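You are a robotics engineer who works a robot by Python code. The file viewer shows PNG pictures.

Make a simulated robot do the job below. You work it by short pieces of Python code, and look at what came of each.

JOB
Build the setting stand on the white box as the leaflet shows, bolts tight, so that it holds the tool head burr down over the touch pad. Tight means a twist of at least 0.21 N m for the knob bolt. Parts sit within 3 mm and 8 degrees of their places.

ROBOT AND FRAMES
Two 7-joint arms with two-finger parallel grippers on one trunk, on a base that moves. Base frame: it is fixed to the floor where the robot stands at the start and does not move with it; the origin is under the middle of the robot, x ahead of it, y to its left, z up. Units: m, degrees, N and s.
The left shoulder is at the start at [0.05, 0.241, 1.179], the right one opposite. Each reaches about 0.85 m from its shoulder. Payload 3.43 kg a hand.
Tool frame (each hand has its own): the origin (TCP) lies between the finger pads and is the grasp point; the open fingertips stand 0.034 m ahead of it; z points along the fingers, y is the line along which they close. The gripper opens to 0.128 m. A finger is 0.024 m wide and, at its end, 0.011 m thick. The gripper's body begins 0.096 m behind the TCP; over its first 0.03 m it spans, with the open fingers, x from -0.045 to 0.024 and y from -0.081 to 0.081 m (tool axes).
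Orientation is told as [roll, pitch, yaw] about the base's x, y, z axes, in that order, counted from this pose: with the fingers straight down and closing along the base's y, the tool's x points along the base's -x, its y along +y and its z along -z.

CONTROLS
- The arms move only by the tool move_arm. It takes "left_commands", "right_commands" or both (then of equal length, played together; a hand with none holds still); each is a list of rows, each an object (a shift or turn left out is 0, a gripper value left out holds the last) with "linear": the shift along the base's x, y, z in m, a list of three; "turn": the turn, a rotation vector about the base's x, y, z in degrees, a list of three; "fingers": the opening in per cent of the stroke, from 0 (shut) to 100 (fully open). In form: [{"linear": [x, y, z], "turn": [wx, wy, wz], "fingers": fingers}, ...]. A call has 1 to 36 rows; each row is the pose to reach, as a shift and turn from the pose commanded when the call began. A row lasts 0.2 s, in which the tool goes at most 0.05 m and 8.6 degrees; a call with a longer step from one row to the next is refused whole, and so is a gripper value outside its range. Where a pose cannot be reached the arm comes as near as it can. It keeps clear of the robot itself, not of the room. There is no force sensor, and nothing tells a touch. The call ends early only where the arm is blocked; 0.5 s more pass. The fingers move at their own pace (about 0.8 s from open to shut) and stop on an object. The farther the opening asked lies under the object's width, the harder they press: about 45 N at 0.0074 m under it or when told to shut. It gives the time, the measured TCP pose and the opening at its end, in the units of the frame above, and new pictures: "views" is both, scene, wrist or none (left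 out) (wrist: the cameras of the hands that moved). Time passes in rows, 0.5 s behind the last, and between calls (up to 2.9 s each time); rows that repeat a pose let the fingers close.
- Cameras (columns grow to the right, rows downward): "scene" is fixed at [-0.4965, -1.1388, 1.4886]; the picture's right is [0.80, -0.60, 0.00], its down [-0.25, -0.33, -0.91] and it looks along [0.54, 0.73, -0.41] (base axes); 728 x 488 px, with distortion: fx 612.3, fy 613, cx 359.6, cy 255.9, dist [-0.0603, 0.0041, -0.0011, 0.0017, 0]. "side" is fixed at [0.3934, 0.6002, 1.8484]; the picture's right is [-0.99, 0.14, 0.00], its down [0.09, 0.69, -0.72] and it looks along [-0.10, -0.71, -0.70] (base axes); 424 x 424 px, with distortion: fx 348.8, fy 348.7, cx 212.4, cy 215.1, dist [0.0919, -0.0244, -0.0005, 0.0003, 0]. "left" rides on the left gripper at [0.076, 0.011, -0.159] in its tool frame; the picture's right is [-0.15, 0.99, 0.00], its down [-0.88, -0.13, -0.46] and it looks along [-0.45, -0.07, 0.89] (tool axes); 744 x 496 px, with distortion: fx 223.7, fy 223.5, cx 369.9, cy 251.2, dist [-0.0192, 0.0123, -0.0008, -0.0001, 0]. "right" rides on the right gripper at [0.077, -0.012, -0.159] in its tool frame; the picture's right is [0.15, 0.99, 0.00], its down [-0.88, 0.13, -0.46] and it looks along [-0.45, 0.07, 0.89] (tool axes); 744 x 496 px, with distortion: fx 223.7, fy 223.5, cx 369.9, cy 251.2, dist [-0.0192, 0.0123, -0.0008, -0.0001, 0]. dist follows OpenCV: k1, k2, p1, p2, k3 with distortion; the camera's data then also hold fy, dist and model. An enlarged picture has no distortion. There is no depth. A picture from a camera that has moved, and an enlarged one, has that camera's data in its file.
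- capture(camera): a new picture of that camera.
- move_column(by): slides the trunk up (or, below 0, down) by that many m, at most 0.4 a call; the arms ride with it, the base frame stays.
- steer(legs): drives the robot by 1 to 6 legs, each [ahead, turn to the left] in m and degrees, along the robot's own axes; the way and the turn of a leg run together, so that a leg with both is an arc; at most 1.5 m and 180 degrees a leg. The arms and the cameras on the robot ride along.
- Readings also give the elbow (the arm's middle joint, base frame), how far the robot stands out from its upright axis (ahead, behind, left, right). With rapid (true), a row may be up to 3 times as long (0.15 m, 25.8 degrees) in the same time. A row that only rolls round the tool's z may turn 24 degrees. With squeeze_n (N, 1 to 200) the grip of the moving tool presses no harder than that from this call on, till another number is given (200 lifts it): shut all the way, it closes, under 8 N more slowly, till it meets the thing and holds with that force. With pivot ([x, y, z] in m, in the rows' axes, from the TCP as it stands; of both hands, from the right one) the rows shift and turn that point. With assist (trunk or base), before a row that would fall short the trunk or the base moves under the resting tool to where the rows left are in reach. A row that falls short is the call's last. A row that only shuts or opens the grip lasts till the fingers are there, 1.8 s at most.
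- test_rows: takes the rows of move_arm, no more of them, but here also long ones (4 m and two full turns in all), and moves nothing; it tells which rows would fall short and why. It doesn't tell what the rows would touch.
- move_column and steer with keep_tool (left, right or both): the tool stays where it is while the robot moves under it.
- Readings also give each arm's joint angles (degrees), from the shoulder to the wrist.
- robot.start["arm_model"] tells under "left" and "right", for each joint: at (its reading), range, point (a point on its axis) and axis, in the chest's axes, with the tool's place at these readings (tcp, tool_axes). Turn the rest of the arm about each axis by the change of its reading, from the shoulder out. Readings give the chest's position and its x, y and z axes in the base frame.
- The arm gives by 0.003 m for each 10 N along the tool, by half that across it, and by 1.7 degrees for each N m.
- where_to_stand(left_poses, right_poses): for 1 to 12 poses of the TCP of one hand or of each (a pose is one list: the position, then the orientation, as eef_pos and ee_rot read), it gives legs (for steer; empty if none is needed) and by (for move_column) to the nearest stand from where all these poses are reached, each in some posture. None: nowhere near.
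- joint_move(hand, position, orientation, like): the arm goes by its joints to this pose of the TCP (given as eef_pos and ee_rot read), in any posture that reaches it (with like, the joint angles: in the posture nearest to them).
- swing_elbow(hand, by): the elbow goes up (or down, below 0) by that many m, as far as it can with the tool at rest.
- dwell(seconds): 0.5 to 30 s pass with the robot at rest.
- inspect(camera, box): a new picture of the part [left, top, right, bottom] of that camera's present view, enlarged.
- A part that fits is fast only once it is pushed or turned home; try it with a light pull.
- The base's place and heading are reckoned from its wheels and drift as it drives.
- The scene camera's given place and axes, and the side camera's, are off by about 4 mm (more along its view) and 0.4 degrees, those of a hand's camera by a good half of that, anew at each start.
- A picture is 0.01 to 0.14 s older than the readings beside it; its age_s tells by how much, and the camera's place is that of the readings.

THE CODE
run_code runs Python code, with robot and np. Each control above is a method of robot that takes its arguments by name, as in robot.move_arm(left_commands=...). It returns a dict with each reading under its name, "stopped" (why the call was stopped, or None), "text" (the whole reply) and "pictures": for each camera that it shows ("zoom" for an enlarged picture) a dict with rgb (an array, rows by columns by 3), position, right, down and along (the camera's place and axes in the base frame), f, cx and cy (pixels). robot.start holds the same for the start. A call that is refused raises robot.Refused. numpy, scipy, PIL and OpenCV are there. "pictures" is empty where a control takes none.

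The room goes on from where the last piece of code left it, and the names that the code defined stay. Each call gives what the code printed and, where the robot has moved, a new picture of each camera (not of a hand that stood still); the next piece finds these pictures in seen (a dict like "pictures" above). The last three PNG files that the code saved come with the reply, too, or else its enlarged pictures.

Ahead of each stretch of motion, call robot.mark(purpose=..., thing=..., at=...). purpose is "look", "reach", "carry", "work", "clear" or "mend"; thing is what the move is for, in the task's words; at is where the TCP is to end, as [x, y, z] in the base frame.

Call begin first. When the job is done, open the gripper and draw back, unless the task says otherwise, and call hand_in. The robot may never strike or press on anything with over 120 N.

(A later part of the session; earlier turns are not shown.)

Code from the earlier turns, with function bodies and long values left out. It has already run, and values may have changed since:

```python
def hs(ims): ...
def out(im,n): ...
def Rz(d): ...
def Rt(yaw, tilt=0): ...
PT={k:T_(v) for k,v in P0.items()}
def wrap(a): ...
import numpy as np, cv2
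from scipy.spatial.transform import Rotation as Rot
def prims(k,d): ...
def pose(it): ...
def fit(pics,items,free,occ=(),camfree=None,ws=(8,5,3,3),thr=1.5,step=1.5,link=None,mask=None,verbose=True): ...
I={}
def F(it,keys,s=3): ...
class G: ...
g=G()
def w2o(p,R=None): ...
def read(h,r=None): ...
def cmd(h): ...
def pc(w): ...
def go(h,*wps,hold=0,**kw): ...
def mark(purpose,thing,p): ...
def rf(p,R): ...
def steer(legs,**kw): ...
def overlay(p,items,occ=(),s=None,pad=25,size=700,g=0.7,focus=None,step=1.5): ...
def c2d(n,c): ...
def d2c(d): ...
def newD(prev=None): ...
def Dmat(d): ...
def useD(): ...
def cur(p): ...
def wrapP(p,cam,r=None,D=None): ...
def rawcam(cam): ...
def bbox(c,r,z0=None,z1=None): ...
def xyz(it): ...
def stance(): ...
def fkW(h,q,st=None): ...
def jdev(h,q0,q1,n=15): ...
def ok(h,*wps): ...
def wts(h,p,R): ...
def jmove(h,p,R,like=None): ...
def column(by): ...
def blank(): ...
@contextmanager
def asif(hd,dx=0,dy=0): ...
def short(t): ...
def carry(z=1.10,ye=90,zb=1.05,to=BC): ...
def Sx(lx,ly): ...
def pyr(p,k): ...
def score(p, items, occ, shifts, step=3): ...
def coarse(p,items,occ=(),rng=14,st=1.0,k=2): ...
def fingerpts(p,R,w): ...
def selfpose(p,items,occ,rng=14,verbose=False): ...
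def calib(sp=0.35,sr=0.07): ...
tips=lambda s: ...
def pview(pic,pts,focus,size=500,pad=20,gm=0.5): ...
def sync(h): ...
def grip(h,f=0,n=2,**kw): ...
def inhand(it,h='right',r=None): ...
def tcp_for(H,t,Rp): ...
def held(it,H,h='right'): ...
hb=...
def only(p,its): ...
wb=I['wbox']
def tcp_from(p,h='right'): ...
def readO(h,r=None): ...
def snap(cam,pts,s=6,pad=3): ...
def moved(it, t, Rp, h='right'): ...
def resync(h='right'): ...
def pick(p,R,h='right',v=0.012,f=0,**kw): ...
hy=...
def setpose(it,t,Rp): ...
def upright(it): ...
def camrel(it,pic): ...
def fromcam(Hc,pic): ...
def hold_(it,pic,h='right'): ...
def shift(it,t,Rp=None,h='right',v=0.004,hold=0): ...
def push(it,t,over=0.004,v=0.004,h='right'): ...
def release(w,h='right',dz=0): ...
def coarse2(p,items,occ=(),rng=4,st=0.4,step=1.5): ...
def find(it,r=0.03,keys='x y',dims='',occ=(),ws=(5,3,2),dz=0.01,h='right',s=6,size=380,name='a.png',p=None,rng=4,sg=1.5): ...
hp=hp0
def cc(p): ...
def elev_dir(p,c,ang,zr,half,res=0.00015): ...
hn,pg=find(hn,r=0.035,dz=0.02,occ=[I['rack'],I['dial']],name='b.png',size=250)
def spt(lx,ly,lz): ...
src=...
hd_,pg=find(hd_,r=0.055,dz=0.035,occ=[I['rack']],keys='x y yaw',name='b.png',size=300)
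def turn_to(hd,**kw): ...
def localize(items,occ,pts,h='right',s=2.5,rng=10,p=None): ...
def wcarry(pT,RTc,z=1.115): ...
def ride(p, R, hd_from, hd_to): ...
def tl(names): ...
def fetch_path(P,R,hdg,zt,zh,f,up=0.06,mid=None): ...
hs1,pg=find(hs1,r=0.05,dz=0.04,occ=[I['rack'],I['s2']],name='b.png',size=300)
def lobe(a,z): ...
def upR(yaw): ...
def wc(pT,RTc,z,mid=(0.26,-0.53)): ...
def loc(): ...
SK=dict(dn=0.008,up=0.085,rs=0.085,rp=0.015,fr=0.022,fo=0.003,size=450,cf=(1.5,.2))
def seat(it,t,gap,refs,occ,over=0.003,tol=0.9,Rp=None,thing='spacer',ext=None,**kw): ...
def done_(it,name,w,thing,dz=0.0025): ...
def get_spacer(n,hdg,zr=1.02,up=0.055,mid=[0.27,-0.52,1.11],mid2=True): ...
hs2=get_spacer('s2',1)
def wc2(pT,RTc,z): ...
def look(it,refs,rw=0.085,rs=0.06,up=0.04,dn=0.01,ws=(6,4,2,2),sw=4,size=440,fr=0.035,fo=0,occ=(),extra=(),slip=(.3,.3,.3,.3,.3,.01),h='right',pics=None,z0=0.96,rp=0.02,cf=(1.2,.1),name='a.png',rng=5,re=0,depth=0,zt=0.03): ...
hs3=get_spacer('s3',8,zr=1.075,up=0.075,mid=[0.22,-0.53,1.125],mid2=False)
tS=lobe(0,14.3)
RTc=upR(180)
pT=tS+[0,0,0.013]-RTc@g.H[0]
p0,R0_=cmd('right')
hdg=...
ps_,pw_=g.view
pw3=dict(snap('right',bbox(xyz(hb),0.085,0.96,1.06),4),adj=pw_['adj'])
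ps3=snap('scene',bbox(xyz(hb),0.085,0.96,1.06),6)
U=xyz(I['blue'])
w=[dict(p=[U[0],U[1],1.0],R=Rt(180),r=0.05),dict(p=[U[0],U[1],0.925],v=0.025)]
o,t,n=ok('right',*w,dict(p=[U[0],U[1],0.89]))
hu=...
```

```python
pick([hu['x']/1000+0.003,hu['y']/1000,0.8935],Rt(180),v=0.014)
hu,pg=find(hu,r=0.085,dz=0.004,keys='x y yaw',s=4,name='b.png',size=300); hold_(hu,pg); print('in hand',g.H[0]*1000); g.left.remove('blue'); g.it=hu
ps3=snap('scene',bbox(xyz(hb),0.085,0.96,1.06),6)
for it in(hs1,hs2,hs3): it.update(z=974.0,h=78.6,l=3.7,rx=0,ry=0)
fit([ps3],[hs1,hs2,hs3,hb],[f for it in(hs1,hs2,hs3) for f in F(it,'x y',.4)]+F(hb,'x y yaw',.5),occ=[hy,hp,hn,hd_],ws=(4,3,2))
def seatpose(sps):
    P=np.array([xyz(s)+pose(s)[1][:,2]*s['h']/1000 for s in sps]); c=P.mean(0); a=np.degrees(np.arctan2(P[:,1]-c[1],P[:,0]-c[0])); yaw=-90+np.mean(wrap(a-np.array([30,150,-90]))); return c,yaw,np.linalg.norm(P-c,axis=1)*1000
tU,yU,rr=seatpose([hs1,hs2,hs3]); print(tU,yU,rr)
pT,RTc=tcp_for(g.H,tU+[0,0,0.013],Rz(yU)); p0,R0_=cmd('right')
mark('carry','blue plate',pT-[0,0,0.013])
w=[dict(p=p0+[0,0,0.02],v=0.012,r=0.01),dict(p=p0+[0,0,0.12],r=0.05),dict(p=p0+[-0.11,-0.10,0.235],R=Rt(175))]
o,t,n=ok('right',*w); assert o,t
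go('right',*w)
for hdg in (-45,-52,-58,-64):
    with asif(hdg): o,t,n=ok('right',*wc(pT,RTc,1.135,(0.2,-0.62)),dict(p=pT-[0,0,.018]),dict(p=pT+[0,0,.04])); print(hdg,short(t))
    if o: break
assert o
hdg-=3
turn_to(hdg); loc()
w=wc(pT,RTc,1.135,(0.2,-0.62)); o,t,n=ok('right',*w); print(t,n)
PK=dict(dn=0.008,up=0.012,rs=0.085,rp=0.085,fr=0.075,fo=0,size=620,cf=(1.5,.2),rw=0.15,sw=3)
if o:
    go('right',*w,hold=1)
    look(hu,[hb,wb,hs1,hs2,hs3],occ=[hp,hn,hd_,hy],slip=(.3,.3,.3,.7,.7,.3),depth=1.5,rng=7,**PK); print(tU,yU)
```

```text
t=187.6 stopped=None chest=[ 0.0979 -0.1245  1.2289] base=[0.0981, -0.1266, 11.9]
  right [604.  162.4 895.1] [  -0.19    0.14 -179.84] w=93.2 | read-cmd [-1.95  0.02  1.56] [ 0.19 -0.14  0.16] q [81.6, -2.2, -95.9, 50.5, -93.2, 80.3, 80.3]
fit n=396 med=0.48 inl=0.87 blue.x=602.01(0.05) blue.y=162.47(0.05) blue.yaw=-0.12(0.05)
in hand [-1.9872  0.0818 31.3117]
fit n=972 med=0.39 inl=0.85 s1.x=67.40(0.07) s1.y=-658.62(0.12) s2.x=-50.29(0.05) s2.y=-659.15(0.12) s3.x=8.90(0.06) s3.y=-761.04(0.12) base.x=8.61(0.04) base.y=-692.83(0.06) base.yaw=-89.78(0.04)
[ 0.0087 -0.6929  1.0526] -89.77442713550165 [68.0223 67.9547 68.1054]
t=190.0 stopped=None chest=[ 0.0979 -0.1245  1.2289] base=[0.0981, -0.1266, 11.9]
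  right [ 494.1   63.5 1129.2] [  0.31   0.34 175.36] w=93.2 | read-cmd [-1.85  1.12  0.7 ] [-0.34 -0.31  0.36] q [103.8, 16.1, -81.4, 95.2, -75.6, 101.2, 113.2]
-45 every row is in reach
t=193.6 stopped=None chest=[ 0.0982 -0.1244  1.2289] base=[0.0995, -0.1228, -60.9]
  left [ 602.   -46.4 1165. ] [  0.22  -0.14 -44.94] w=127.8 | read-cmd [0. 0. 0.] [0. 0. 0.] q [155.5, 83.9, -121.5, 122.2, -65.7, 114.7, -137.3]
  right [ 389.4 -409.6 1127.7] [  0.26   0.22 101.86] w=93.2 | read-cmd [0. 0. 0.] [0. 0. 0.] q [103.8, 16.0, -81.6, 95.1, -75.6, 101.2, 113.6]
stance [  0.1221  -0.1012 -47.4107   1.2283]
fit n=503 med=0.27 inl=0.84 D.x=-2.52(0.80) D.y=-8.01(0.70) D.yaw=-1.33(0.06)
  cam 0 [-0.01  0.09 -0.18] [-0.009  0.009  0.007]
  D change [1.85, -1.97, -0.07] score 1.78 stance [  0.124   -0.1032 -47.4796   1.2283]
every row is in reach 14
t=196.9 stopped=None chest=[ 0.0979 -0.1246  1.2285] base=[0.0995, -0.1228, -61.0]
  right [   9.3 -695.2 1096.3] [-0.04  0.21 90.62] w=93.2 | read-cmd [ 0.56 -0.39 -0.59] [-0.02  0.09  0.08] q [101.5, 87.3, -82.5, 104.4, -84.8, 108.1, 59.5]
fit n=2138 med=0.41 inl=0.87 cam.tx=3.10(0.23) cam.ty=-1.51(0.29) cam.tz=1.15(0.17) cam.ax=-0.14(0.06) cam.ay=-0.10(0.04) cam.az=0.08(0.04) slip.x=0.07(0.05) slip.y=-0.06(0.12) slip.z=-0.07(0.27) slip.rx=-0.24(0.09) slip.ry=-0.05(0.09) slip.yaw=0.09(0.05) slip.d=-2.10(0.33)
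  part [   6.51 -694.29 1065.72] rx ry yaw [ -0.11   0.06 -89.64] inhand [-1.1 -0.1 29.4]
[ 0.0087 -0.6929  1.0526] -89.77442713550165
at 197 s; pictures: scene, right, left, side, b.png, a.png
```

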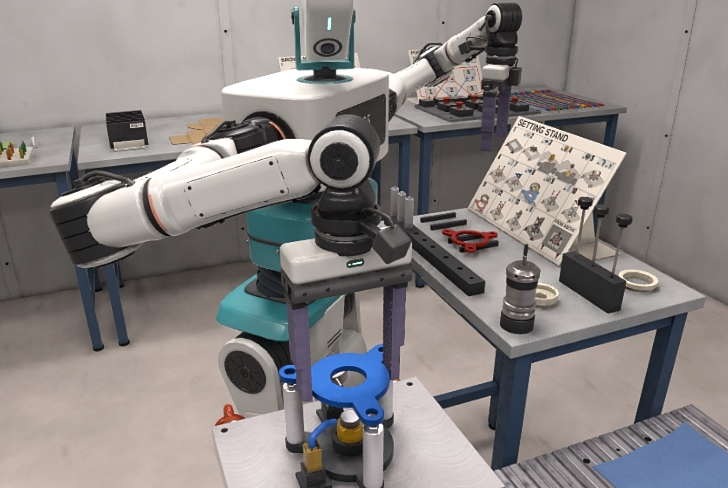

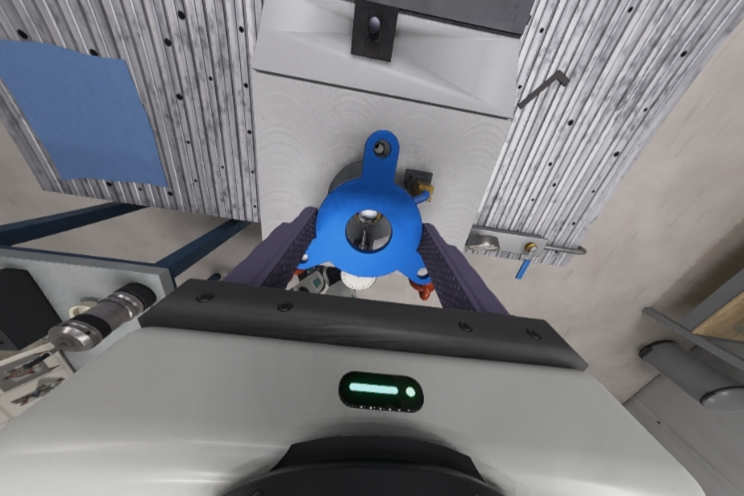

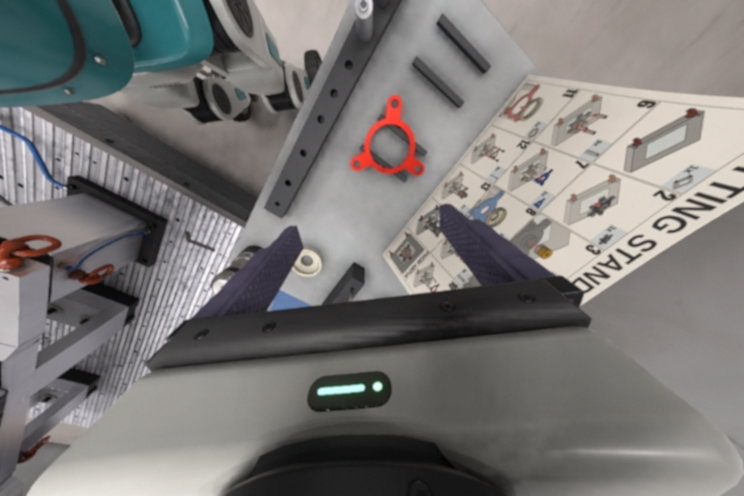

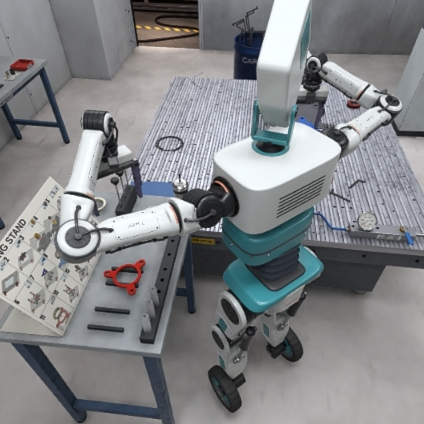

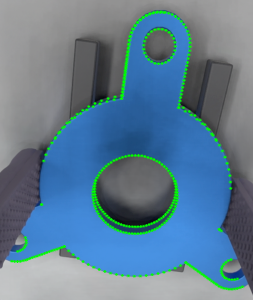

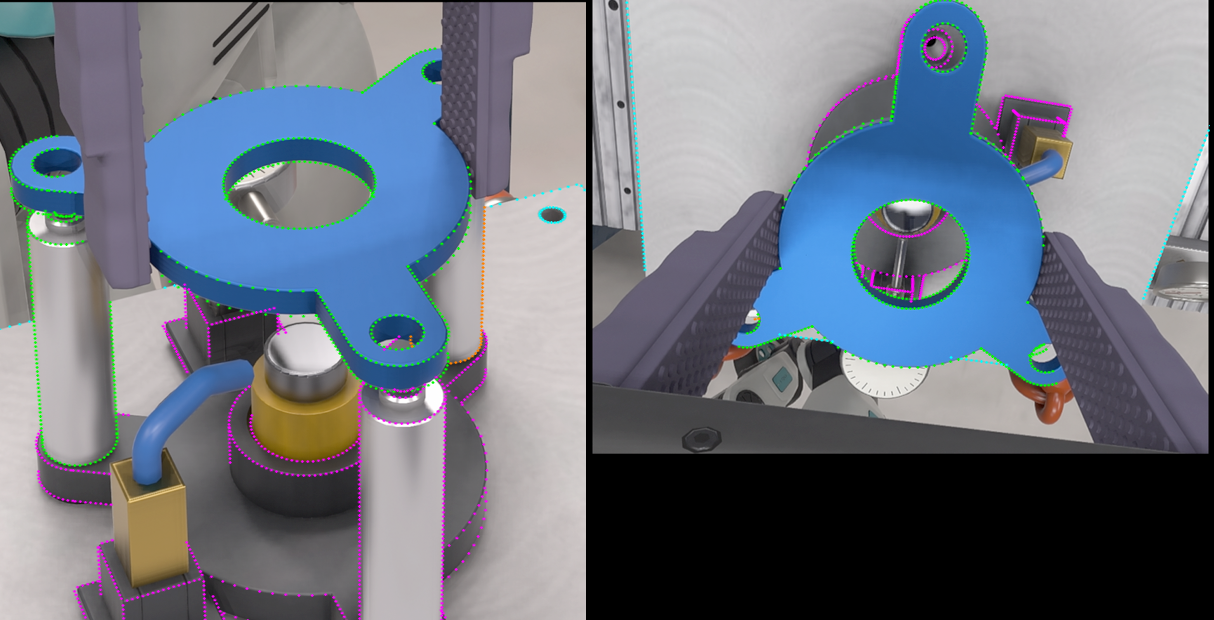

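```python
import inspect as _ins
PK['size']=480
print(tU,yU)
r_=seat(hu,tU,0.0052,[hb,wb,hs1,hs2,hs3],[hp,hn,hd_,hy],Rp=Rz(yU),thing='blue plate',tol=0.7,**PK); print(r_)
```

```text
[ 0.0087 -0.6929  1.0526] -89.77442713550165
t=198.0 stopped=None chest=[ 0.0978 -0.1247  1.2285] base=[0.0995, -0.1228, -61.0]
  right [  12.5 -693.5 1088.8] [-0.04  0.21 90.72] w=93.2 | read-cmd [ 1.63  0.01 -0.18] [-0.13  0.15  0.32] q [100.7, 87.4, -82.9, 105.0, -85.0, 106.9, 59.9]
fit n=2060 med=0.41 inl=0.86 cam.tx=2.56(0.21) cam.ty=-0.08(0.29) cam.tz=0.91(0.15) cam.ax=-0.11(0.06) cam.ay=-0.08(0.04) cam.az=0.02(0.04) slip.x=-0.01(0.04) slip.y=0.02(0.07) slip.z=-0.12(0.13) slip.rx=0.12(0.09) slip.ry=0.09(0.08) slip.yaw=-0.00(0.01)
  part [   9.03 -693.03 1058.65] rx ry yaw [ -0.13   0.06 -89.6 ] inhand [-1.2 -0.1 29.5]
err [ 0.3618 -0.0988]
t=199.0 stopped=None chest=[ 0.098  -0.1243  1.2286] base=[0.0995, -0.1228, -61.0]
  right [  11.5 -693.5 1082.5] [-0.24  0.31 90.22] w=93.2 | read-cmd [ 1.07 -0.11  2.57] [-0.23 -0.05 -0.18] q [99.9, 87.9, -83.3, 105.4, -85.3, 105.6, 60.1]
fit n=2013 med=0.38 inl=0.87 cam.tx=2.49(0.22) cam.ty=0.47(0.29) cam.tz=0.24(0.15) cam.ax=0.17(0.06) cam.ay=-0.08(0.04) cam.az=-0.01(0.04) slip.x=-0.01(0.05) slip.y=0.05(0.07) slip.z=-0.12(0.15) slip.rx=-0.11(0.09) slip.ry=-0.09(0.09) slip.yaw=-0.04(0.04) base.x=8.69(0.04) base.y=-692.77(0.06) base.yaw=-89.86(0.05)
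  part [   8.52 -692.45 1052.05] rx ry yaw [ -0.42  -0.06 -90.14] inhand [-1.2 -0.1 29.7]
end err [-0.145   0.4856 -0.5536]
True
at 199 s; pictures: scene, right, side, a.png, b.png
```

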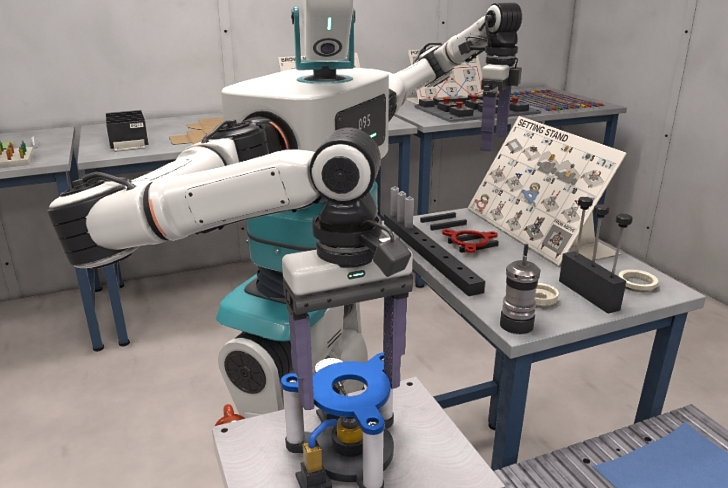

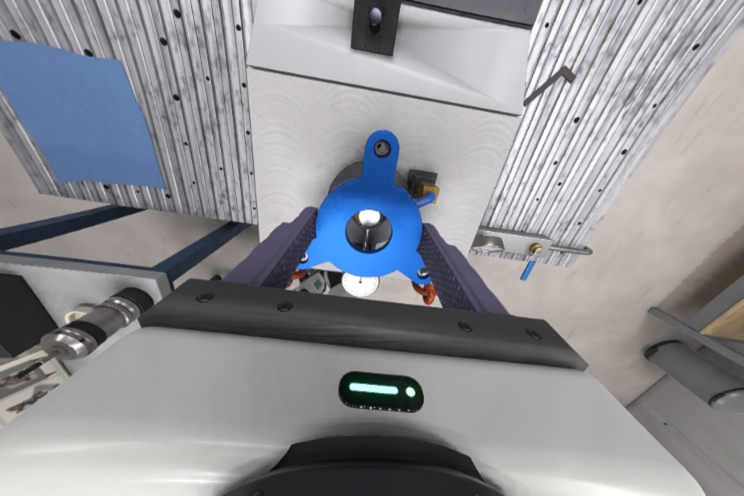

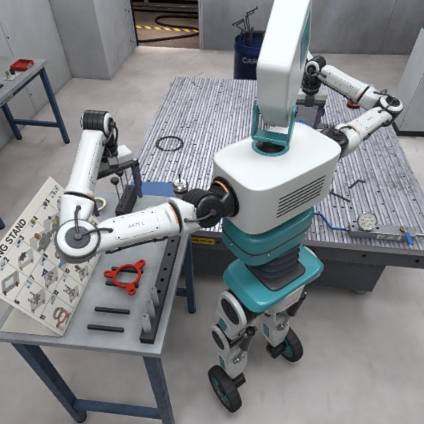

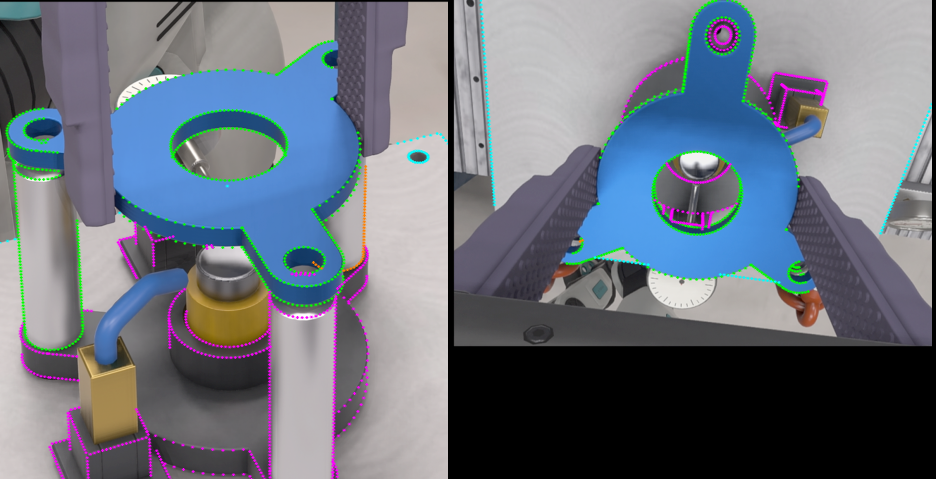

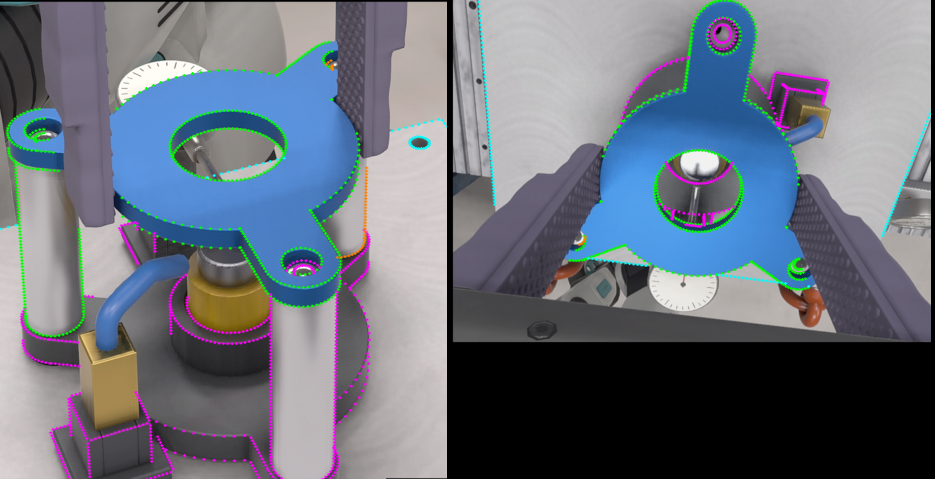

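```python
hu['z']=1052.6
done_(hu,'blue',0.108,'blue plate')
p,R=read('right')
pts=np.array([[x,y,z] for x in(-.045,.024) for y in(-.081,.081) for z in(-.096,-.126)]+[[.077,-.012,-.159],[.1,-.04,-.159],[.1,.02,-.159],[.1,-.04,-.19],[.1,.02,-.19]])@R.T+p
sc=snap('scene',np.vstack([pts,bbox(p+[0,0,.2],.08)]),4)
im=pview(sc,pts,np.vstack([pts,bbox(p+[0,0,.2],.08)]),size=700)
P_=xyz(I['cup'])
for hd in(-35,-30,-25,-20,-15):
    for yw in(135,):
        with asif(hd):
            o,t,n=ok('right',dict(p=cmd('right')[0]+[0,0,.03]),dict(p=[P_[0],P_[1],1.09],R=Rt(yw)),dict(p=[P_[0],P_[1],0.893]))
            print(hd,yw,o,short(t)[:200] if not o else '')
```

```text
t=199.7 stopped=None chest=[ 0.0979 -0.1245  1.2285] base=[0.0995, -0.1228, -61.0]
  right [  11.6 -693.4 1082.5] [-0.24  0.31 90.22] w=108.2 | read-cmd [1.15 0.02 0.07] [-0.23 -0.05 -0.18] q [99.9, 88.0, -83.2, 105.5, -85.3, 105.7, 60.2]
-35 135 True 
-30 135 True 
-25 135 True 
-20 135 True 
-15 135 True
at 200 s; pictures: scene, right, side, z.png
```

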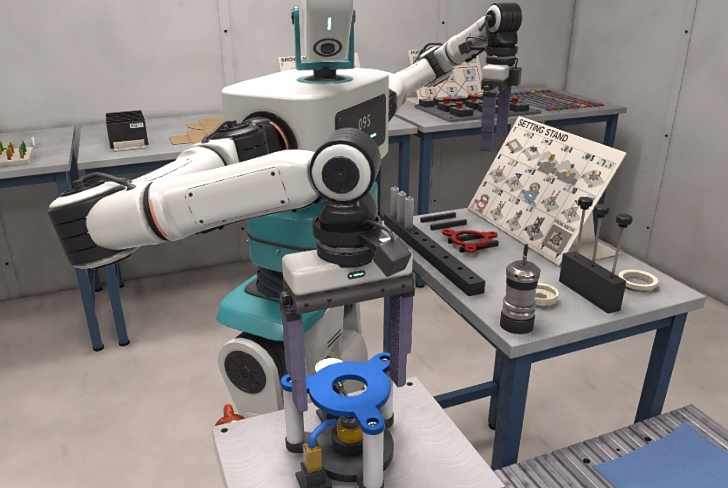

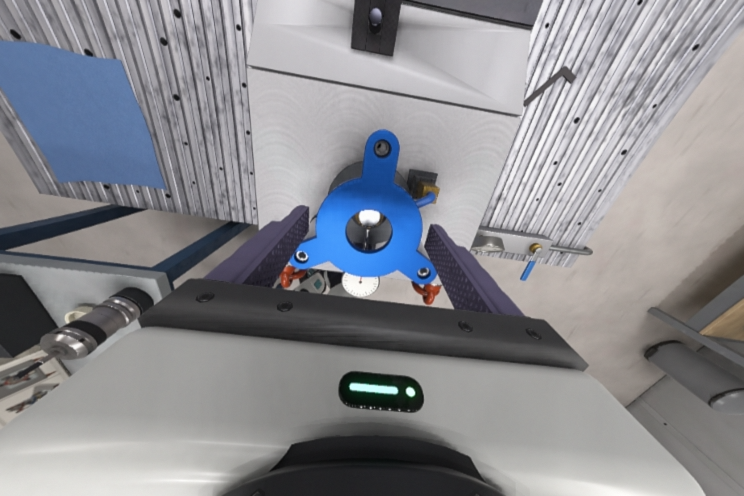

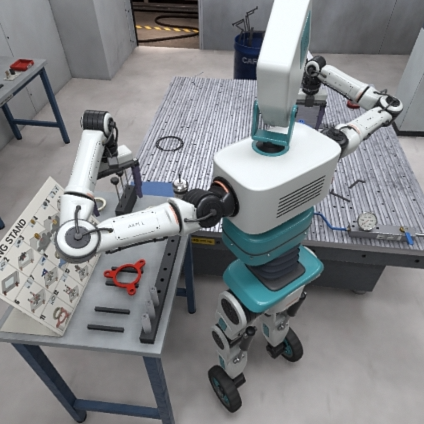

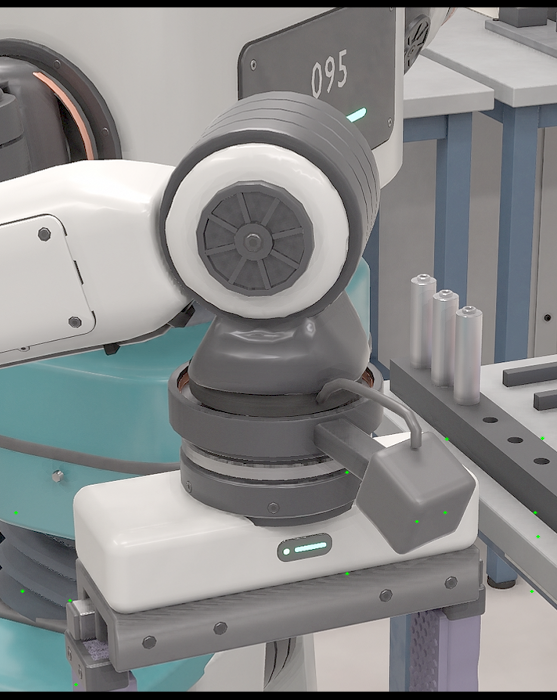

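```python
print({k:np.round(np.array(v)*1000,1).tolist() for k,v in PT.items()})
def cylpts(x,y,r,z0,z1,st=4):
    a=np.linspace(0,2*np.pi,max(8,int(2*np.pi*r/st)),endpoint=False); z=np.linspace(z0,z1,max(2,int((z1-z0)/st)+1))
    P=[[x+r*np.cos(t),y+r*np.sin(t),k] for t in a for k in z]+[[x+q*np.cos(t),y+q*np.sin(t),z1] for t in a[::2] for q in np.arange(0,r,st*1.5)]
    return np.array(P)/1000
def itpts(it,st=4):
    t,R=pose(it); o=[]
    for q in prims(it['k'],it):
        if q[0]=='t': o.append(cylpts(q[1],q[2],q[3],q[5],q[6],st))
        else:
            gx,gy,gz=[np.linspace(a,b,max(2,int((b-a)/(st*1.5))+1)) for a,b in((-q[3],q[3]),(-q[4],q[4]),(q[5],q[6]))]
            X=np.array(np.meshgrid(gx,gy,gz)).reshape(3,-1).T; m=(np.abs(X[:,0])>q[3]-.01)|(np.abs(X[:,1])>q[4]-.01)|(X[:,2]>q[6]-.01)
            o.append((X[m]@Rz(q[7]).T+[q[1],q[2],0])/1000)
    return np.vstack(o)@R.T+t
def hboxes(w,h='right'):
    s=1 if h=='right' else -1; w=w*1000
    B={'body':([-45,-84,-160],[24,84,-96]),'cam':([45,min(-36*s,12*s),-200],[108,max(-36*s,12*s),-146]),'wrist':([-46,-46,-285],[46,46,-150])}
    for k,sg in(('f+',1),('f-',-1)):
        B[k]=([-12,min(sg*w/2,sg*(w/2+11)),0],[12,max(sg*w/2,sg*(w/2+11)),34]); B[k+'u']=([-13,min(sg*w/2,sg*(w/2+18)),-96],[13,max(sg*w/2,sg*(w/2+18)),0])
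    return B
def clear(p,R,w,obs,h='right',skip=()):
    o={}
    for n,P in obs.items():
        L=(P-np.array(p))@R*1000; b=(1e9,'')
        for k,(lo,hi) in hboxes(w,h).items():
            if k in skip: continue
            d=np.linalg.norm(np.maximum(0,np.maximum(np.array(lo)-L,L-np.array(hi))),axis=1).min(); b=min(b,(round(float(d),1),k))
        o[n]=b
    return o
for n in('k1','k2','k3'):
    I[n]=dict(k='bolt',n=n,x=PT[n][0]*1000,y=PT[n][1]*1000,z=1033.,r=3,l=182,rc=9,hc=7,R=15,h=21)
OB={n:itpts(I[n]) for n in('k1','k2','k3','tool','brack')}
for yw in(90,135,180,270,300,330,345,360):
    print(yw,clear([P_[0],P_[1],0.893],Rt(yw),0.095,OB))
blank()
```

```text
{'bA': [686.0, -157.2, 863.1], 'bB': [583.9, -216.4, 863.7], 'bC': [583.4, -98.4, 863.0], 'burr': [484.8, -371.7, 1025.5], 'dial': [478.4, -91.9, 936.0], 'h1': [703.3, -272.4, 919.7], 'h2': [703.1, -327.1, 919.7], 'h3': [702.6, -382.2, 920.3], 'k1': [701.4, -274.2, 1054.2], 'k2': [699.9, -324.9, 1054.3], 'k3': [704.5, -383.9, 1054.7], 'lBL': [730.6, 227.7, 853.4], 'lBR': [730.3, -190.8, 853.4], 'lTR': [880.0, -190.4, 1113.7], 'pad': [478.2, -207.1, 888.6], 'rA': [671.0, 5.7, 870.6], 'rB': [568.8, -53.1, 871.2], 'rC': [567.9, 65.0, 872.5], 's1': [477.8, -27.0, 962.2], 's2': [478.1, 17.9, 962.4], 's3': [477.8, 62.5, 962.2], 's4': [478.0, 107.3, 962.7], 's5': [478.0, 152.0, 962.6], 's6': [477.8, 196.7, 962.7], 'sock': [617.2, -157.3, 879.5], 'uA': [671.2, 162.9, 870.3], 'uB': [569.1, 103.1, 870.4], 'uC': [569.6, 221.1, 870.3], 'yel': [581.0, -394.5, 881.0], 'base': [617.8, -157.3, 863.3], 'red': [602.6, 5.9, 871.4], 'blue': [603.3, 162.4, 870.3], 'cup': [588.9, -305.2, 873.4], 'ring': [838.4, -331.4, 868.0], 'noz': [477.8, -158.5, 911.2]}
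90 {'k1': (12.4, 'body'), 'k2': (10.9, 'body'), 'k3': (48.1, 'body'), 'tool': (22.7, 'body'), 'brack': (30.5, 'f-u')}
135 {'k1': (21.9, 'body'), 'k2': (12.4, 'cam'), 'k3': (13.9, 'cam'), 'tool': (16.0, 'body'), 'brack': (40.6, 'f-u')}
180 {'k1': (0.0, 'cam'), 'k2': (0.0, 'cam'), 'k3': (52.4, 'cam'), 'tool': (32.5, 'body'), 'brack': (82.9, 'f+u')}
270 {'k1': (13.2, 'body'), 'k2': (10.9, 'body'), 'k3': (30.8, 'body'), 'tool': (10.2, 'body'), 'brack': (30.5, 'f+u')}
300 {'k1': (12.7, 'body'), 'k2': (12.4, 'body'), 'k3': (65.8, 'body'), 'tool': (17.9, 'body'), 'brack': (32.8, 'f+u')}
330 {'k1': (21.2, 'body'), 'k2': (44.3, 'wrist'), 'k3': (77.7, 'wrist'), 'tool': (19.1, 'body'), 'brack': (52.1, 'f+u')}
345 {'k1': (39.7, 'body'), 'k2': (50.4, 'wrist'), 'k3': (70.1, 'wrist'), 'tool': (33.0, 'body'), 'brack': (67.2, 'f+u')}
360 {'k1': (50.4, 'wrist'), 'k2': (48.9, 'wrist'), 'k3': (54.5, 'body'), 'tool': (30.7, 'cam'), 'brack': (82.9, 'f-u')}
at 200 s; pictures: none, as the robot has not moved
```

```python
def cup_path(hd):
    p0,R0_=cmd('right'); pa,Ra=ride([P_[0],P_[1],1.09],Rt(345),stance()[2],hd); ya=345-(hd-stance()[2])
    return [dict(p=p0+[0,0,0.032],r=0.012,v=0.03),dict(p=[(p0[0]+pa[0])/2,(p0[1]+pa[1])/2,1.113],R=Rt((90+ya)/2),r=0.1,f=pc(0.095)),dict(p=pa,R=Ra)]
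for hd in(-47.5,-40,-35,-30,-25):
    o,t,n=ok('right',*cup_path(hd)); print(hd,o,n,'' if o else short(t)[:200])
    with asif(hd):
        p0=cmd('right')[0]
        o,t,n=ok('right',dict(p=p0+[0,0,.03]),dict(p=[0.3,-0.5,1.113],R=Rt(225)),dict(p=[P_[0],P_[1],1.09],R=Rt(345)),dict(p=[P_[0],P_[1],0.893]),dict(p=[P_[0],P_[1],1.115]))
        print('   pick',o,'' if o else short(t)[:200])
```

```text
-47.5 False 35 row 25, 26, 27, 28, 29, 30, 31, 32, 33, 34, 35 (row 25: joint 3, 7 at its end; short by 0.006 m and 84.0 degrees; no clear posture reaches the last pose from here; it does with the tool turned by [9.0
   pick False row 21, 22, 23, 24, 25, 26, 27, 28, 29, 30, 31, 32, 33, 34, 35, 36 (row 21: joint 3, 7 at its end; short by 0.006 m and 84.0 degrees; no clear posture reaches the last pose from here; it does with the
-40 False 34 row 25, 26, 27, 28, 29, 30, 31, 32, 33, 34 (row 25: joint 3, 7 at its end; short by 0.005 m and 84.0 degrees; no clear posture reaches the last pose from here; it does with the base 0.1 m ahead and 0.
   pick False row 22, 23, 24, 25, 26, 27, 28, 29, 30, 31, 32, 33, 34, 35, 36 (row 22: joint 3, 7 at its end; short by 0.01 m and 76.0 degrees; no clear posture reaches the last pose from here; it does with the base
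-35 False 34 row 25, 26, 27, 28, 29, 30, 31, 32, 33, 34 (row 25: joint 3, 7 at its end; short by 0.005 m and 87.0 degrees
   pick False row 22, 23, 24, 25, 26, 27, 28, 29, 30, 31, 32, 33, 34, 35, 36 (row 22: joint 3, 7 at its end; short by 0.005 m and 83.0 degrees
-30 False 33 row 25, 26, 27, 28, 29, 30, 31, 32, 33 (row 25: joint 3, 7 at its end; short by 0.004 m and 85.0 degrees
   pick False row 22, 23, 24, 25, 26, 27, 28, 29, 30, 31, 32, 33, 34, 35, 36 (row 22: joint 3, 7 at its end; short by 0.005 m and 86.0 degrees
-25 False 33 row 26, 27, 28, 29, 30, 31, 32, 33 (row 26: joint 3, 7 at its end; short by 0.004 m and 80.0 degrees
   pick False row 23, 24, 25, 26, 27, 28, 29, 30, 31, 32, 33, 34, 35, 36 (row 23: joint 3, 7 at its end; short by 0.009 m and 77.0 degrees
at 200 s; pictures: scene, side
```

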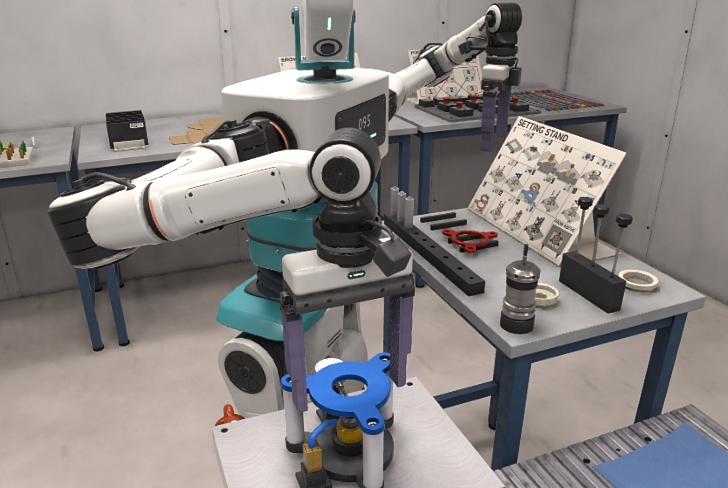

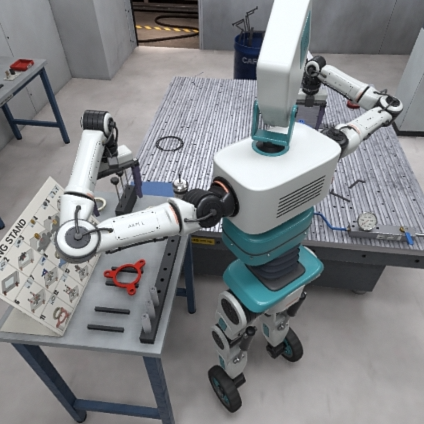

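```python
def cup_path(hd):
    p0,R0_=cmd('right'); pa,Ra=ride([P_[0],P_[1],1.09],Rt(-15),stance()[2],hd); ya=-15-(hd-stance()[2])
    return [dict(p=p0+[0,0,0.032],r=0.012,v=0.03),dict(p=[(p0[0]+pa[0])/2,(p0[1]+pa[1])/2,1.113],R=Rt((90+ya)/2),r=0.1,f=pc(0.095)),dict(p=pa,R=Ra)]
for hd in(-47.5,-40,-35,-30,-25):
    o,t,n=ok('right',*cup_path(hd)); print(hd,o,n,'' if o else short(t)[:200])
    with asif(hd):
        p0=cmd('right')[0]
        o,t,n=ok('right',dict(p=p0+[0,0,.03]),dict(p=[0.3,-0.5,1.113],R=Rt(45)),dict(p=[P_[0],P_[1],1.09],R=Rt(-15)),dict(p=[P_[0],P_[1],0.893]),dict(p=[P_[0],P_[1],1.115]))
        print('   pick',o,'' if o else short(t)[:200])
```

```text
-47.5 False 18 row 14, 15, 16, 17, 18 (row 14: the arm would meet the robot's body; short by 0.026 m and 4.0 degrees; no clear posture reaches the last pose from here; it does with the tool turned by [9.0, -29.0, 0.
   pick False row 14, 15, 16, 17, 18, 19, 20, 21, 22, 23, 24, 25, 26 (row 14: the arm would meet the robot's body; short by 0.021 m and 4.0 degrees; no clear posture reaches the last pose from here; it does with th
-40 False 18 row 14, 15, 16, 17, 18 (row 14: the arm would meet the robot's body; short by 0.007 m and 1.0 degrees; no clear posture reaches the last pose from here; it does with the base 0.1 m ahead and 0.0 to th
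   pick False row 14, 15, 16, 17, 18, 19, 20, 21, 22, 23, 24, 25 (row 14: the arm would meet the robot's body; short by 0.041 m and 7.0 degrees; no clear posture reaches the last pose from here; it does with the ba
-35 False 18 row 14, 15, 16, 17, 18 (row 14: joint 3, 7 at its end; short by 0.011 m and 3.0 degrees
   pick False row 14, 15, 16, 17, 18, 19, 20, 21, 22, 23, 24, 25, 26 (row 14: joint 3, 7 at its end; short by 0.022 m and 5.0 degrees
-30 False 19 row 15, 16, 17, 18, 19 (row 15: joint 3, 7 at its end; short by 0.034 m and 8.0 degrees
   pick False row 14, 15, 16, 17, 18, 19, 20, 21, 22, 23, 24, 25, 26, 27 (row 14: joint 3, 7 at its end; short by 0.032 m and 6.0 degrees
-25 False 19 row 14, 15, 16, 17, 18, 19 (row 14: joint 3, 7 at its end; short by 0.017 m and 5.0 degrees
   pick False row 13, 14, 15, 16, 17, 18, 19, 20, 21, 22, 23, 24, 25, 26, 27 (row 13: joint 3, 7 at its end; short by 0.034 m and 6.0 degrees
at 200 s; pictures: scene, side
```

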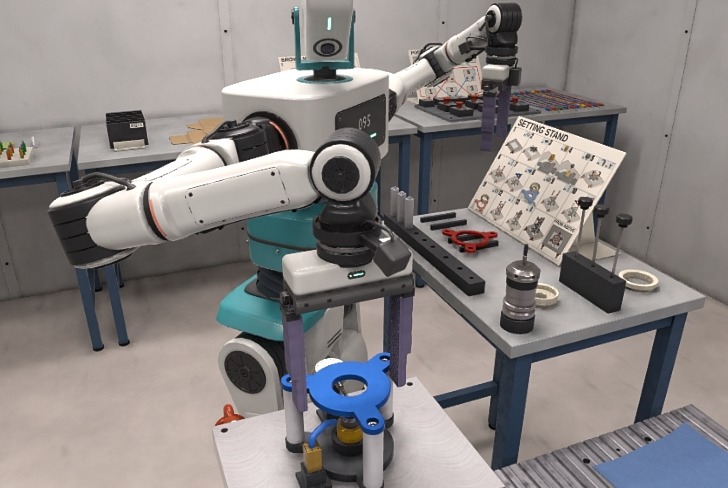

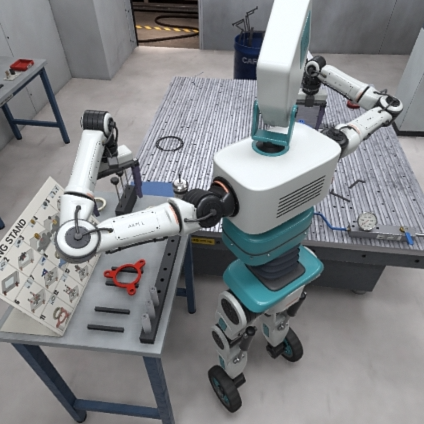

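```python
def torows(h,poses):
    p0,R0=g.cmd[h]; rows=[]; prev=np.zeros(3)
    for p,R,f in poses:
        po,Ro=w2o(p,R); v=Rot.from_matrix(Ro@R0.T).as_rotvec(degrees=True); n=np.linalg.norm(v)
        if n>1e-6:
            v2=v/n*(n-360)
            if np.linalg.norm(v2-prev)<np.linalg.norm(v-prev): v=v2
        prev=v; r={'linear':[float(x) for x in po-p0],'turn':[float(x) for x in v]}
        if f is not None: r['fingers']=float(f)
        rows.append(r)
    return rows
def cup_path(hd):
    p0,R0_=cmd('right'); pa,Ra=ride([P_[0],P_[1],1.09],Rt(345),stance()[2],hd); ya=345-(hd-stance()[2])
    return [dict(p=p0+[0,0,0.032],r=0.012,v=0.03),dict(p=[(p0[0]+pa[0])/2,(p0[1]+pa[1])/2,1.113],R=Rt((90+ya)/2),r=0.1,f=pc(0.095)),dict(p=pa,R=Ra)]
for hd in(-47.5,-40,-35,-30,-25):
    o,t,n=ok('right',*cup_path(hd)); print(hd,o,n,'' if o else short(t)[:200])
    with asif(hd):
        p0=cmd('right')[0]
        o,t,n=ok('right',dict(p=p0+[0,0,.03]),dict(p=[0.3,-0.5,1.113],R=Rt(225)),dict(p=[P_[0],P_[1],1.09],R=Rt(345)),dict(p=[P_[0],P_[1],0.893]),dict(p=[P_[0],P_[1],1.115]))
        print('   pick',o,'' if o else short(t)[:200])
```

```text
-47.5 False 35 row 31, 32, 33, 34, 35 (row 31: the arm would meet the robot's body; short by 0.005 m and 2.0 degrees; no clear posture reaches the last pose from here; it does with the tool turned by [9.0, -29.0, 0.
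   pick False row 27, 28, 29, 30, 31, 32, 33, 34, 35, 36 (row 27: the arm would meet the robot's body; short by 0.023 m and 8.0 degrees; no clear posture reaches the last pose from here; it does with the tool turne
-40 False 34 row 33, 34 (row 33: the arm would meet the robot's body; short by 0.015 m and 5.0 degrees; no clear posture reaches the last pose from here; it does with the base 0.1 m ahead and 0.0 to the left; it d
   pick False row 28, 29, 30, 31, 32, 33, 34, 35, 36 (row 28: the arm would meet the robot's body; short by 0.019 m and 6.0 degrees; no clear posture reaches the last pose from here; it does with the base 0.1 m ahe
-35 True 34 
   pick True 
-30 True 33 
   pick True 
-25 True 33 
   pick True
at 200 s; pictures: scene, side
```

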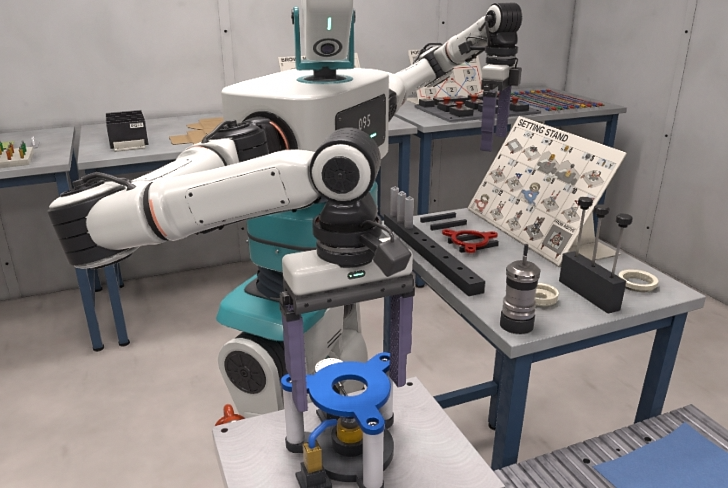

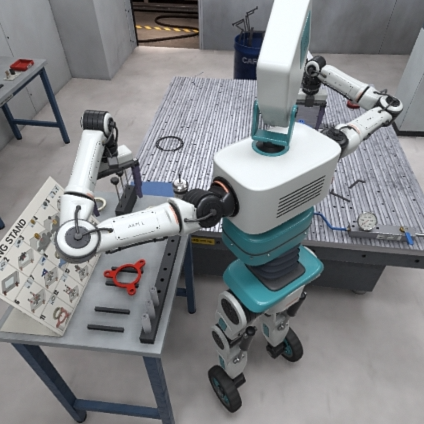

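```python
mark('reach','cream cup',[P_[0],P_[1],0.893])
go('right',*cup_path(-30)); turn_to(-30); loc()
cu,p1=find(I['cup'],r=0.05,dz=0.005,occ=[],size=420); print(cu); print(cmd('right')[0])
```

```text
t=206.8 stopped=None chest=[ 0.0973 -0.1255  1.228 ] base=[0.0995, -0.1228, -61.0]
  right [ 508. -435. 1091.] [ -0.09   0.06 -32.58] w=95.3 | read-cmd [0.48 1.26 1.02] [-0.04  0.1   0.  ] q [98.6, -5.0, -83.7, 57.4, -85.7, 99.4, -131.9]
t=208.5 stopped=None chest=[ 0.0975 -0.1252  1.228 ] base=[0.0957, -0.1263, -44.1]
  left [ 570.3   75.2 1165.2] [  0.21  -0.14 -29.78] w=127.8 | read-cmd [0. 0. 0.] [0. 0. 0.] q [155.4, 83.9, -121.4, 122.2, -65.6, 114.8, -137.2]
  right [ 587.7 -309.9 1089.7] [ -0.    -0.04 -15.78] w=95.3 | read-cmd [0. 0. 0.] [0. 0. 0.] q [98.6, -4.9, -83.6, 57.6, -85.7, 99.3, -131.7]
stance [  0.1235  -0.1041 -30.2909   1.2274]
fit n=1018 med=0.24 inl=0.95 D.x=-2.68(0.64) D.y=-8.09(0.74) D.yaw=-1.02(0.06)
  cam 0 [-0.    0.03 -0.07] [-0.012  0.007  0.004]
  D change [-0.16, -0.08, -0.08] score 1.8 stance [  0.1233  -0.1042 -30.3672   1.2274]
fit n=199 med=0.42 inl=0.98 cup.x=590.47(0.07) cup.y=-304.43(0.07)
{'k': 'cup', 'x': 590.470969086413, 'y': -304.42732446943285, 'z': 856.5621883303764, 'R': 36.72812609431528, 'ri': 32.5, 'h': 15.77733050477576, 'f': 3.01229624089761, 'rh': 14.845487633765527, 'r': 20, 'l': 7}
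[ 0.5885 -0.3054  1.0883]
at 208 s; pictures: scene, right, left, side, a.png
```

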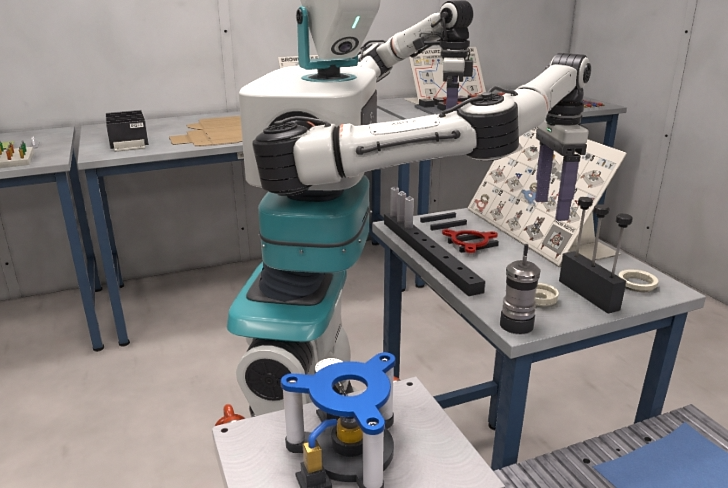

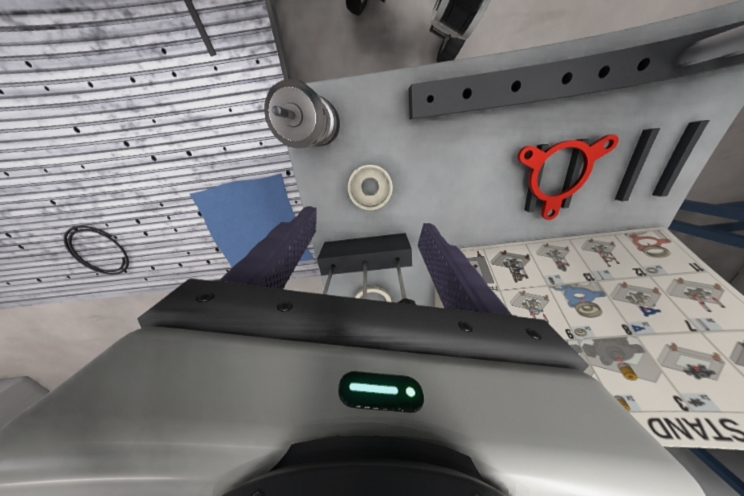

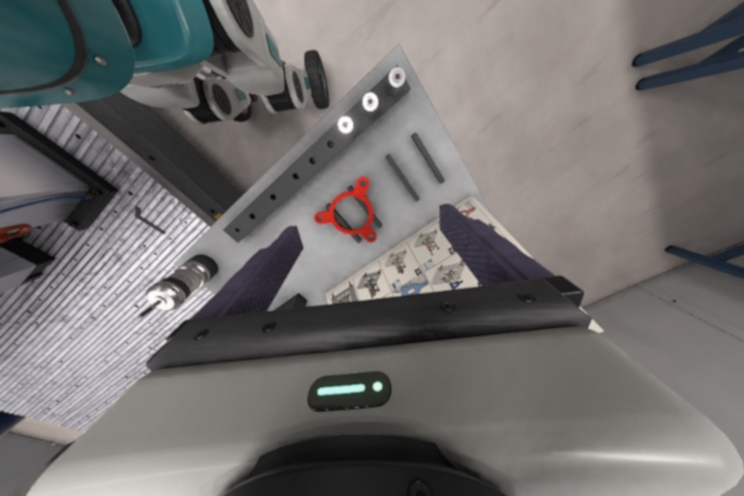

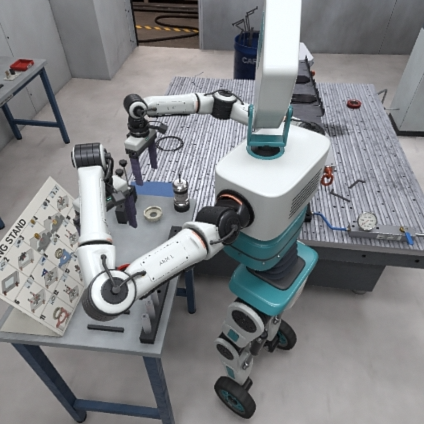

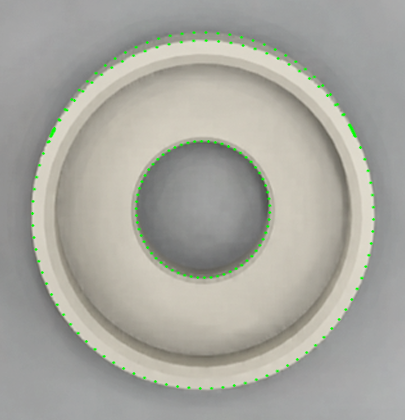

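```python
pT=[cu['x']/1000,cu['y']/1000,0.8935]
resync(); o,t,n=ok('right',dict(p=pT,R=Rt(345))); assert o,t
pick(pT,Rt(345),v=0.028)
cu,pg=find(cu,r=0.045,dz=0.005,name='b.png',size=420); hold_(cu,pg); print('in hand',g.H[0]*1000,g.last['right_width'])
g.left.remove('cup'); g.it=cu
c=cur(pg); out(hs([overlay(pg,[cu],size=460),pview(pg,None,bbox(xyz(cu)+[0,0,.008],.04,0.857,0.873),size=460,gm=1)]),'b.png')
```

```text
t=212.2 stopped=None chest=[ 0.0975 -0.1254  1.228 ] base=[0.0957, -0.1263, -44.1]
  right [ 590.3 -304.6  893.4] [ -0.1    0.06 -14.87] w=72.7 | read-cmd [-0.12 -0.16 -0.06] [-0.08  0.08  0.13] q [80.5, -5.5, -94.7, 56.5, -95.8, 81.7, -132.7]
fit n=134 med=0.67 inl=0.70 cup.x=590.72(0.05) cup.y=-303.88(0.06)
in hand [-0.2481  0.0782 36.2152] 0.0727
at 212 s; pictures: scene, right, side, z.png, b.png
```

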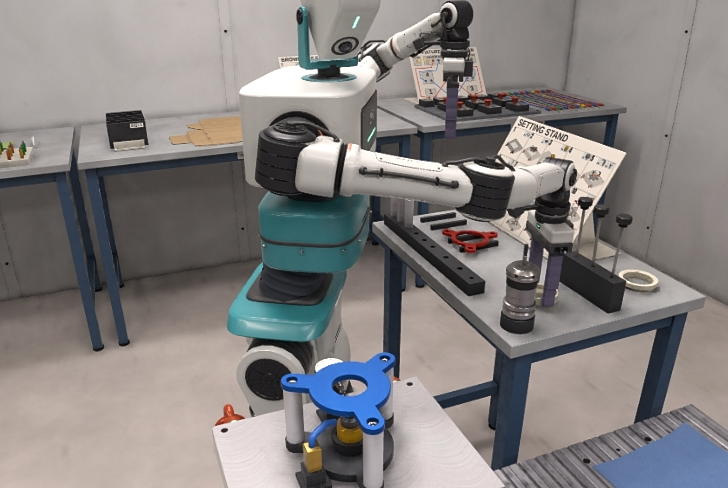

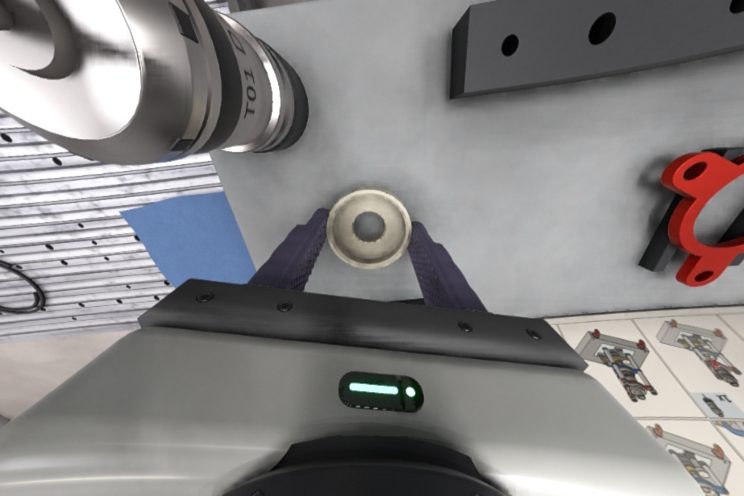

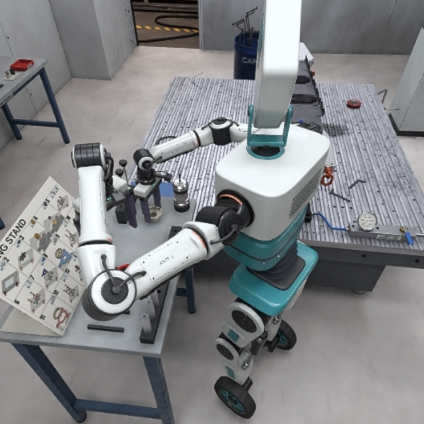

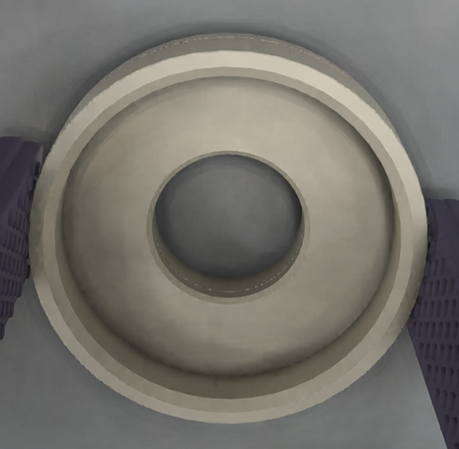

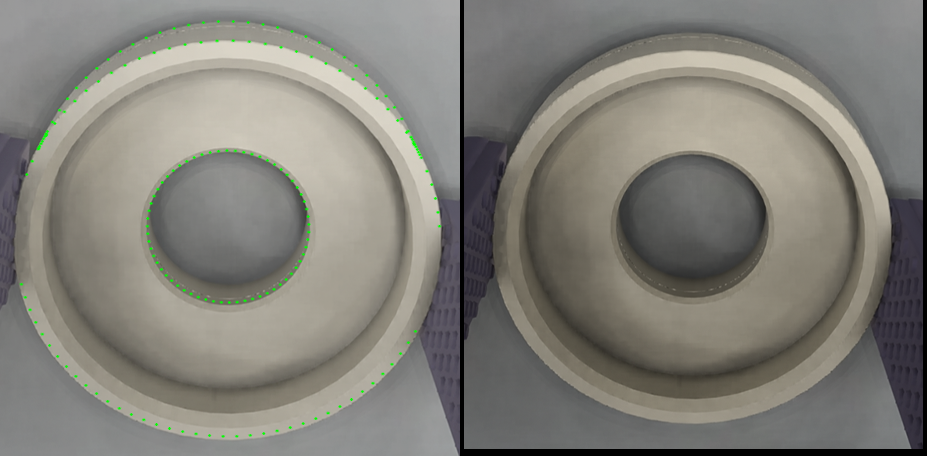

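```python
old=[l for l in src.split('\n') if "if k=='cup'" in l][0]
new="    if k=='cup': return [('t',0,0,d['R'],d['ri']+d['c'],d['h']-d['c'],d['h'],'OI'),('t',0,0,d['R'],d['ri'],d['f'],d['h']-d['c'],'Is'),('t',0,0,d['R'],d['rh']+d['c2'],d['f']-d['c2'],d['f'],'I'),('t',0,0,d['R'],d['rh'],0,d['f']-d['c2'],'oI'),('t',0,0,d['r'],d['rh'],-d['l'],0,'os')]"
src=src.replace(old,new); exec(src)
c1=dict(cu,c=2.0,c2=1.2,ri=32.3,x=590.47,y=-304.43,f=3.5); c2_=dict(c1,x=cu['x'],y=cu['y'])
def lk():
    for k in 'R ri h f rh c c2 z'.split(): c1[k]=c2_[k]
pa=dict(p1,only=[c1]); pb=dict(pg,only=[c2_])
fit([pa,pb],[c1,c2_],F(c1,'x y',1)+F(c2_,'x y',1)+F(c2_,'R',.15)+F(c2_,'ri h f rh c c2',.8)+F(c2_,'z',.5),link=lk,ws=(6,4,3,2),step=1.2)
out(hs([overlay(pa,[c1],size=460),overlay(pb,[c2_],size=460)]),'b.png')
```

```text
fit n=923 med=0.17 inl=0.99 cup.x=590.31(0.08) cup.y=-304.43(0.04) cup.x=590.59(0.12) cup.y=-303.87(0.03) cup.R=36.78(0.06) cup.ri=32.15(0.05) cup.h=16.29(0.33) cup.f=4.40(0.33) cup.rh=14.90(0.04) cup.c=1.99(0.04) cup.c2=1.01(0.05) cup.z=857.48(0.38)
at 212 s; pictures: b.png
```

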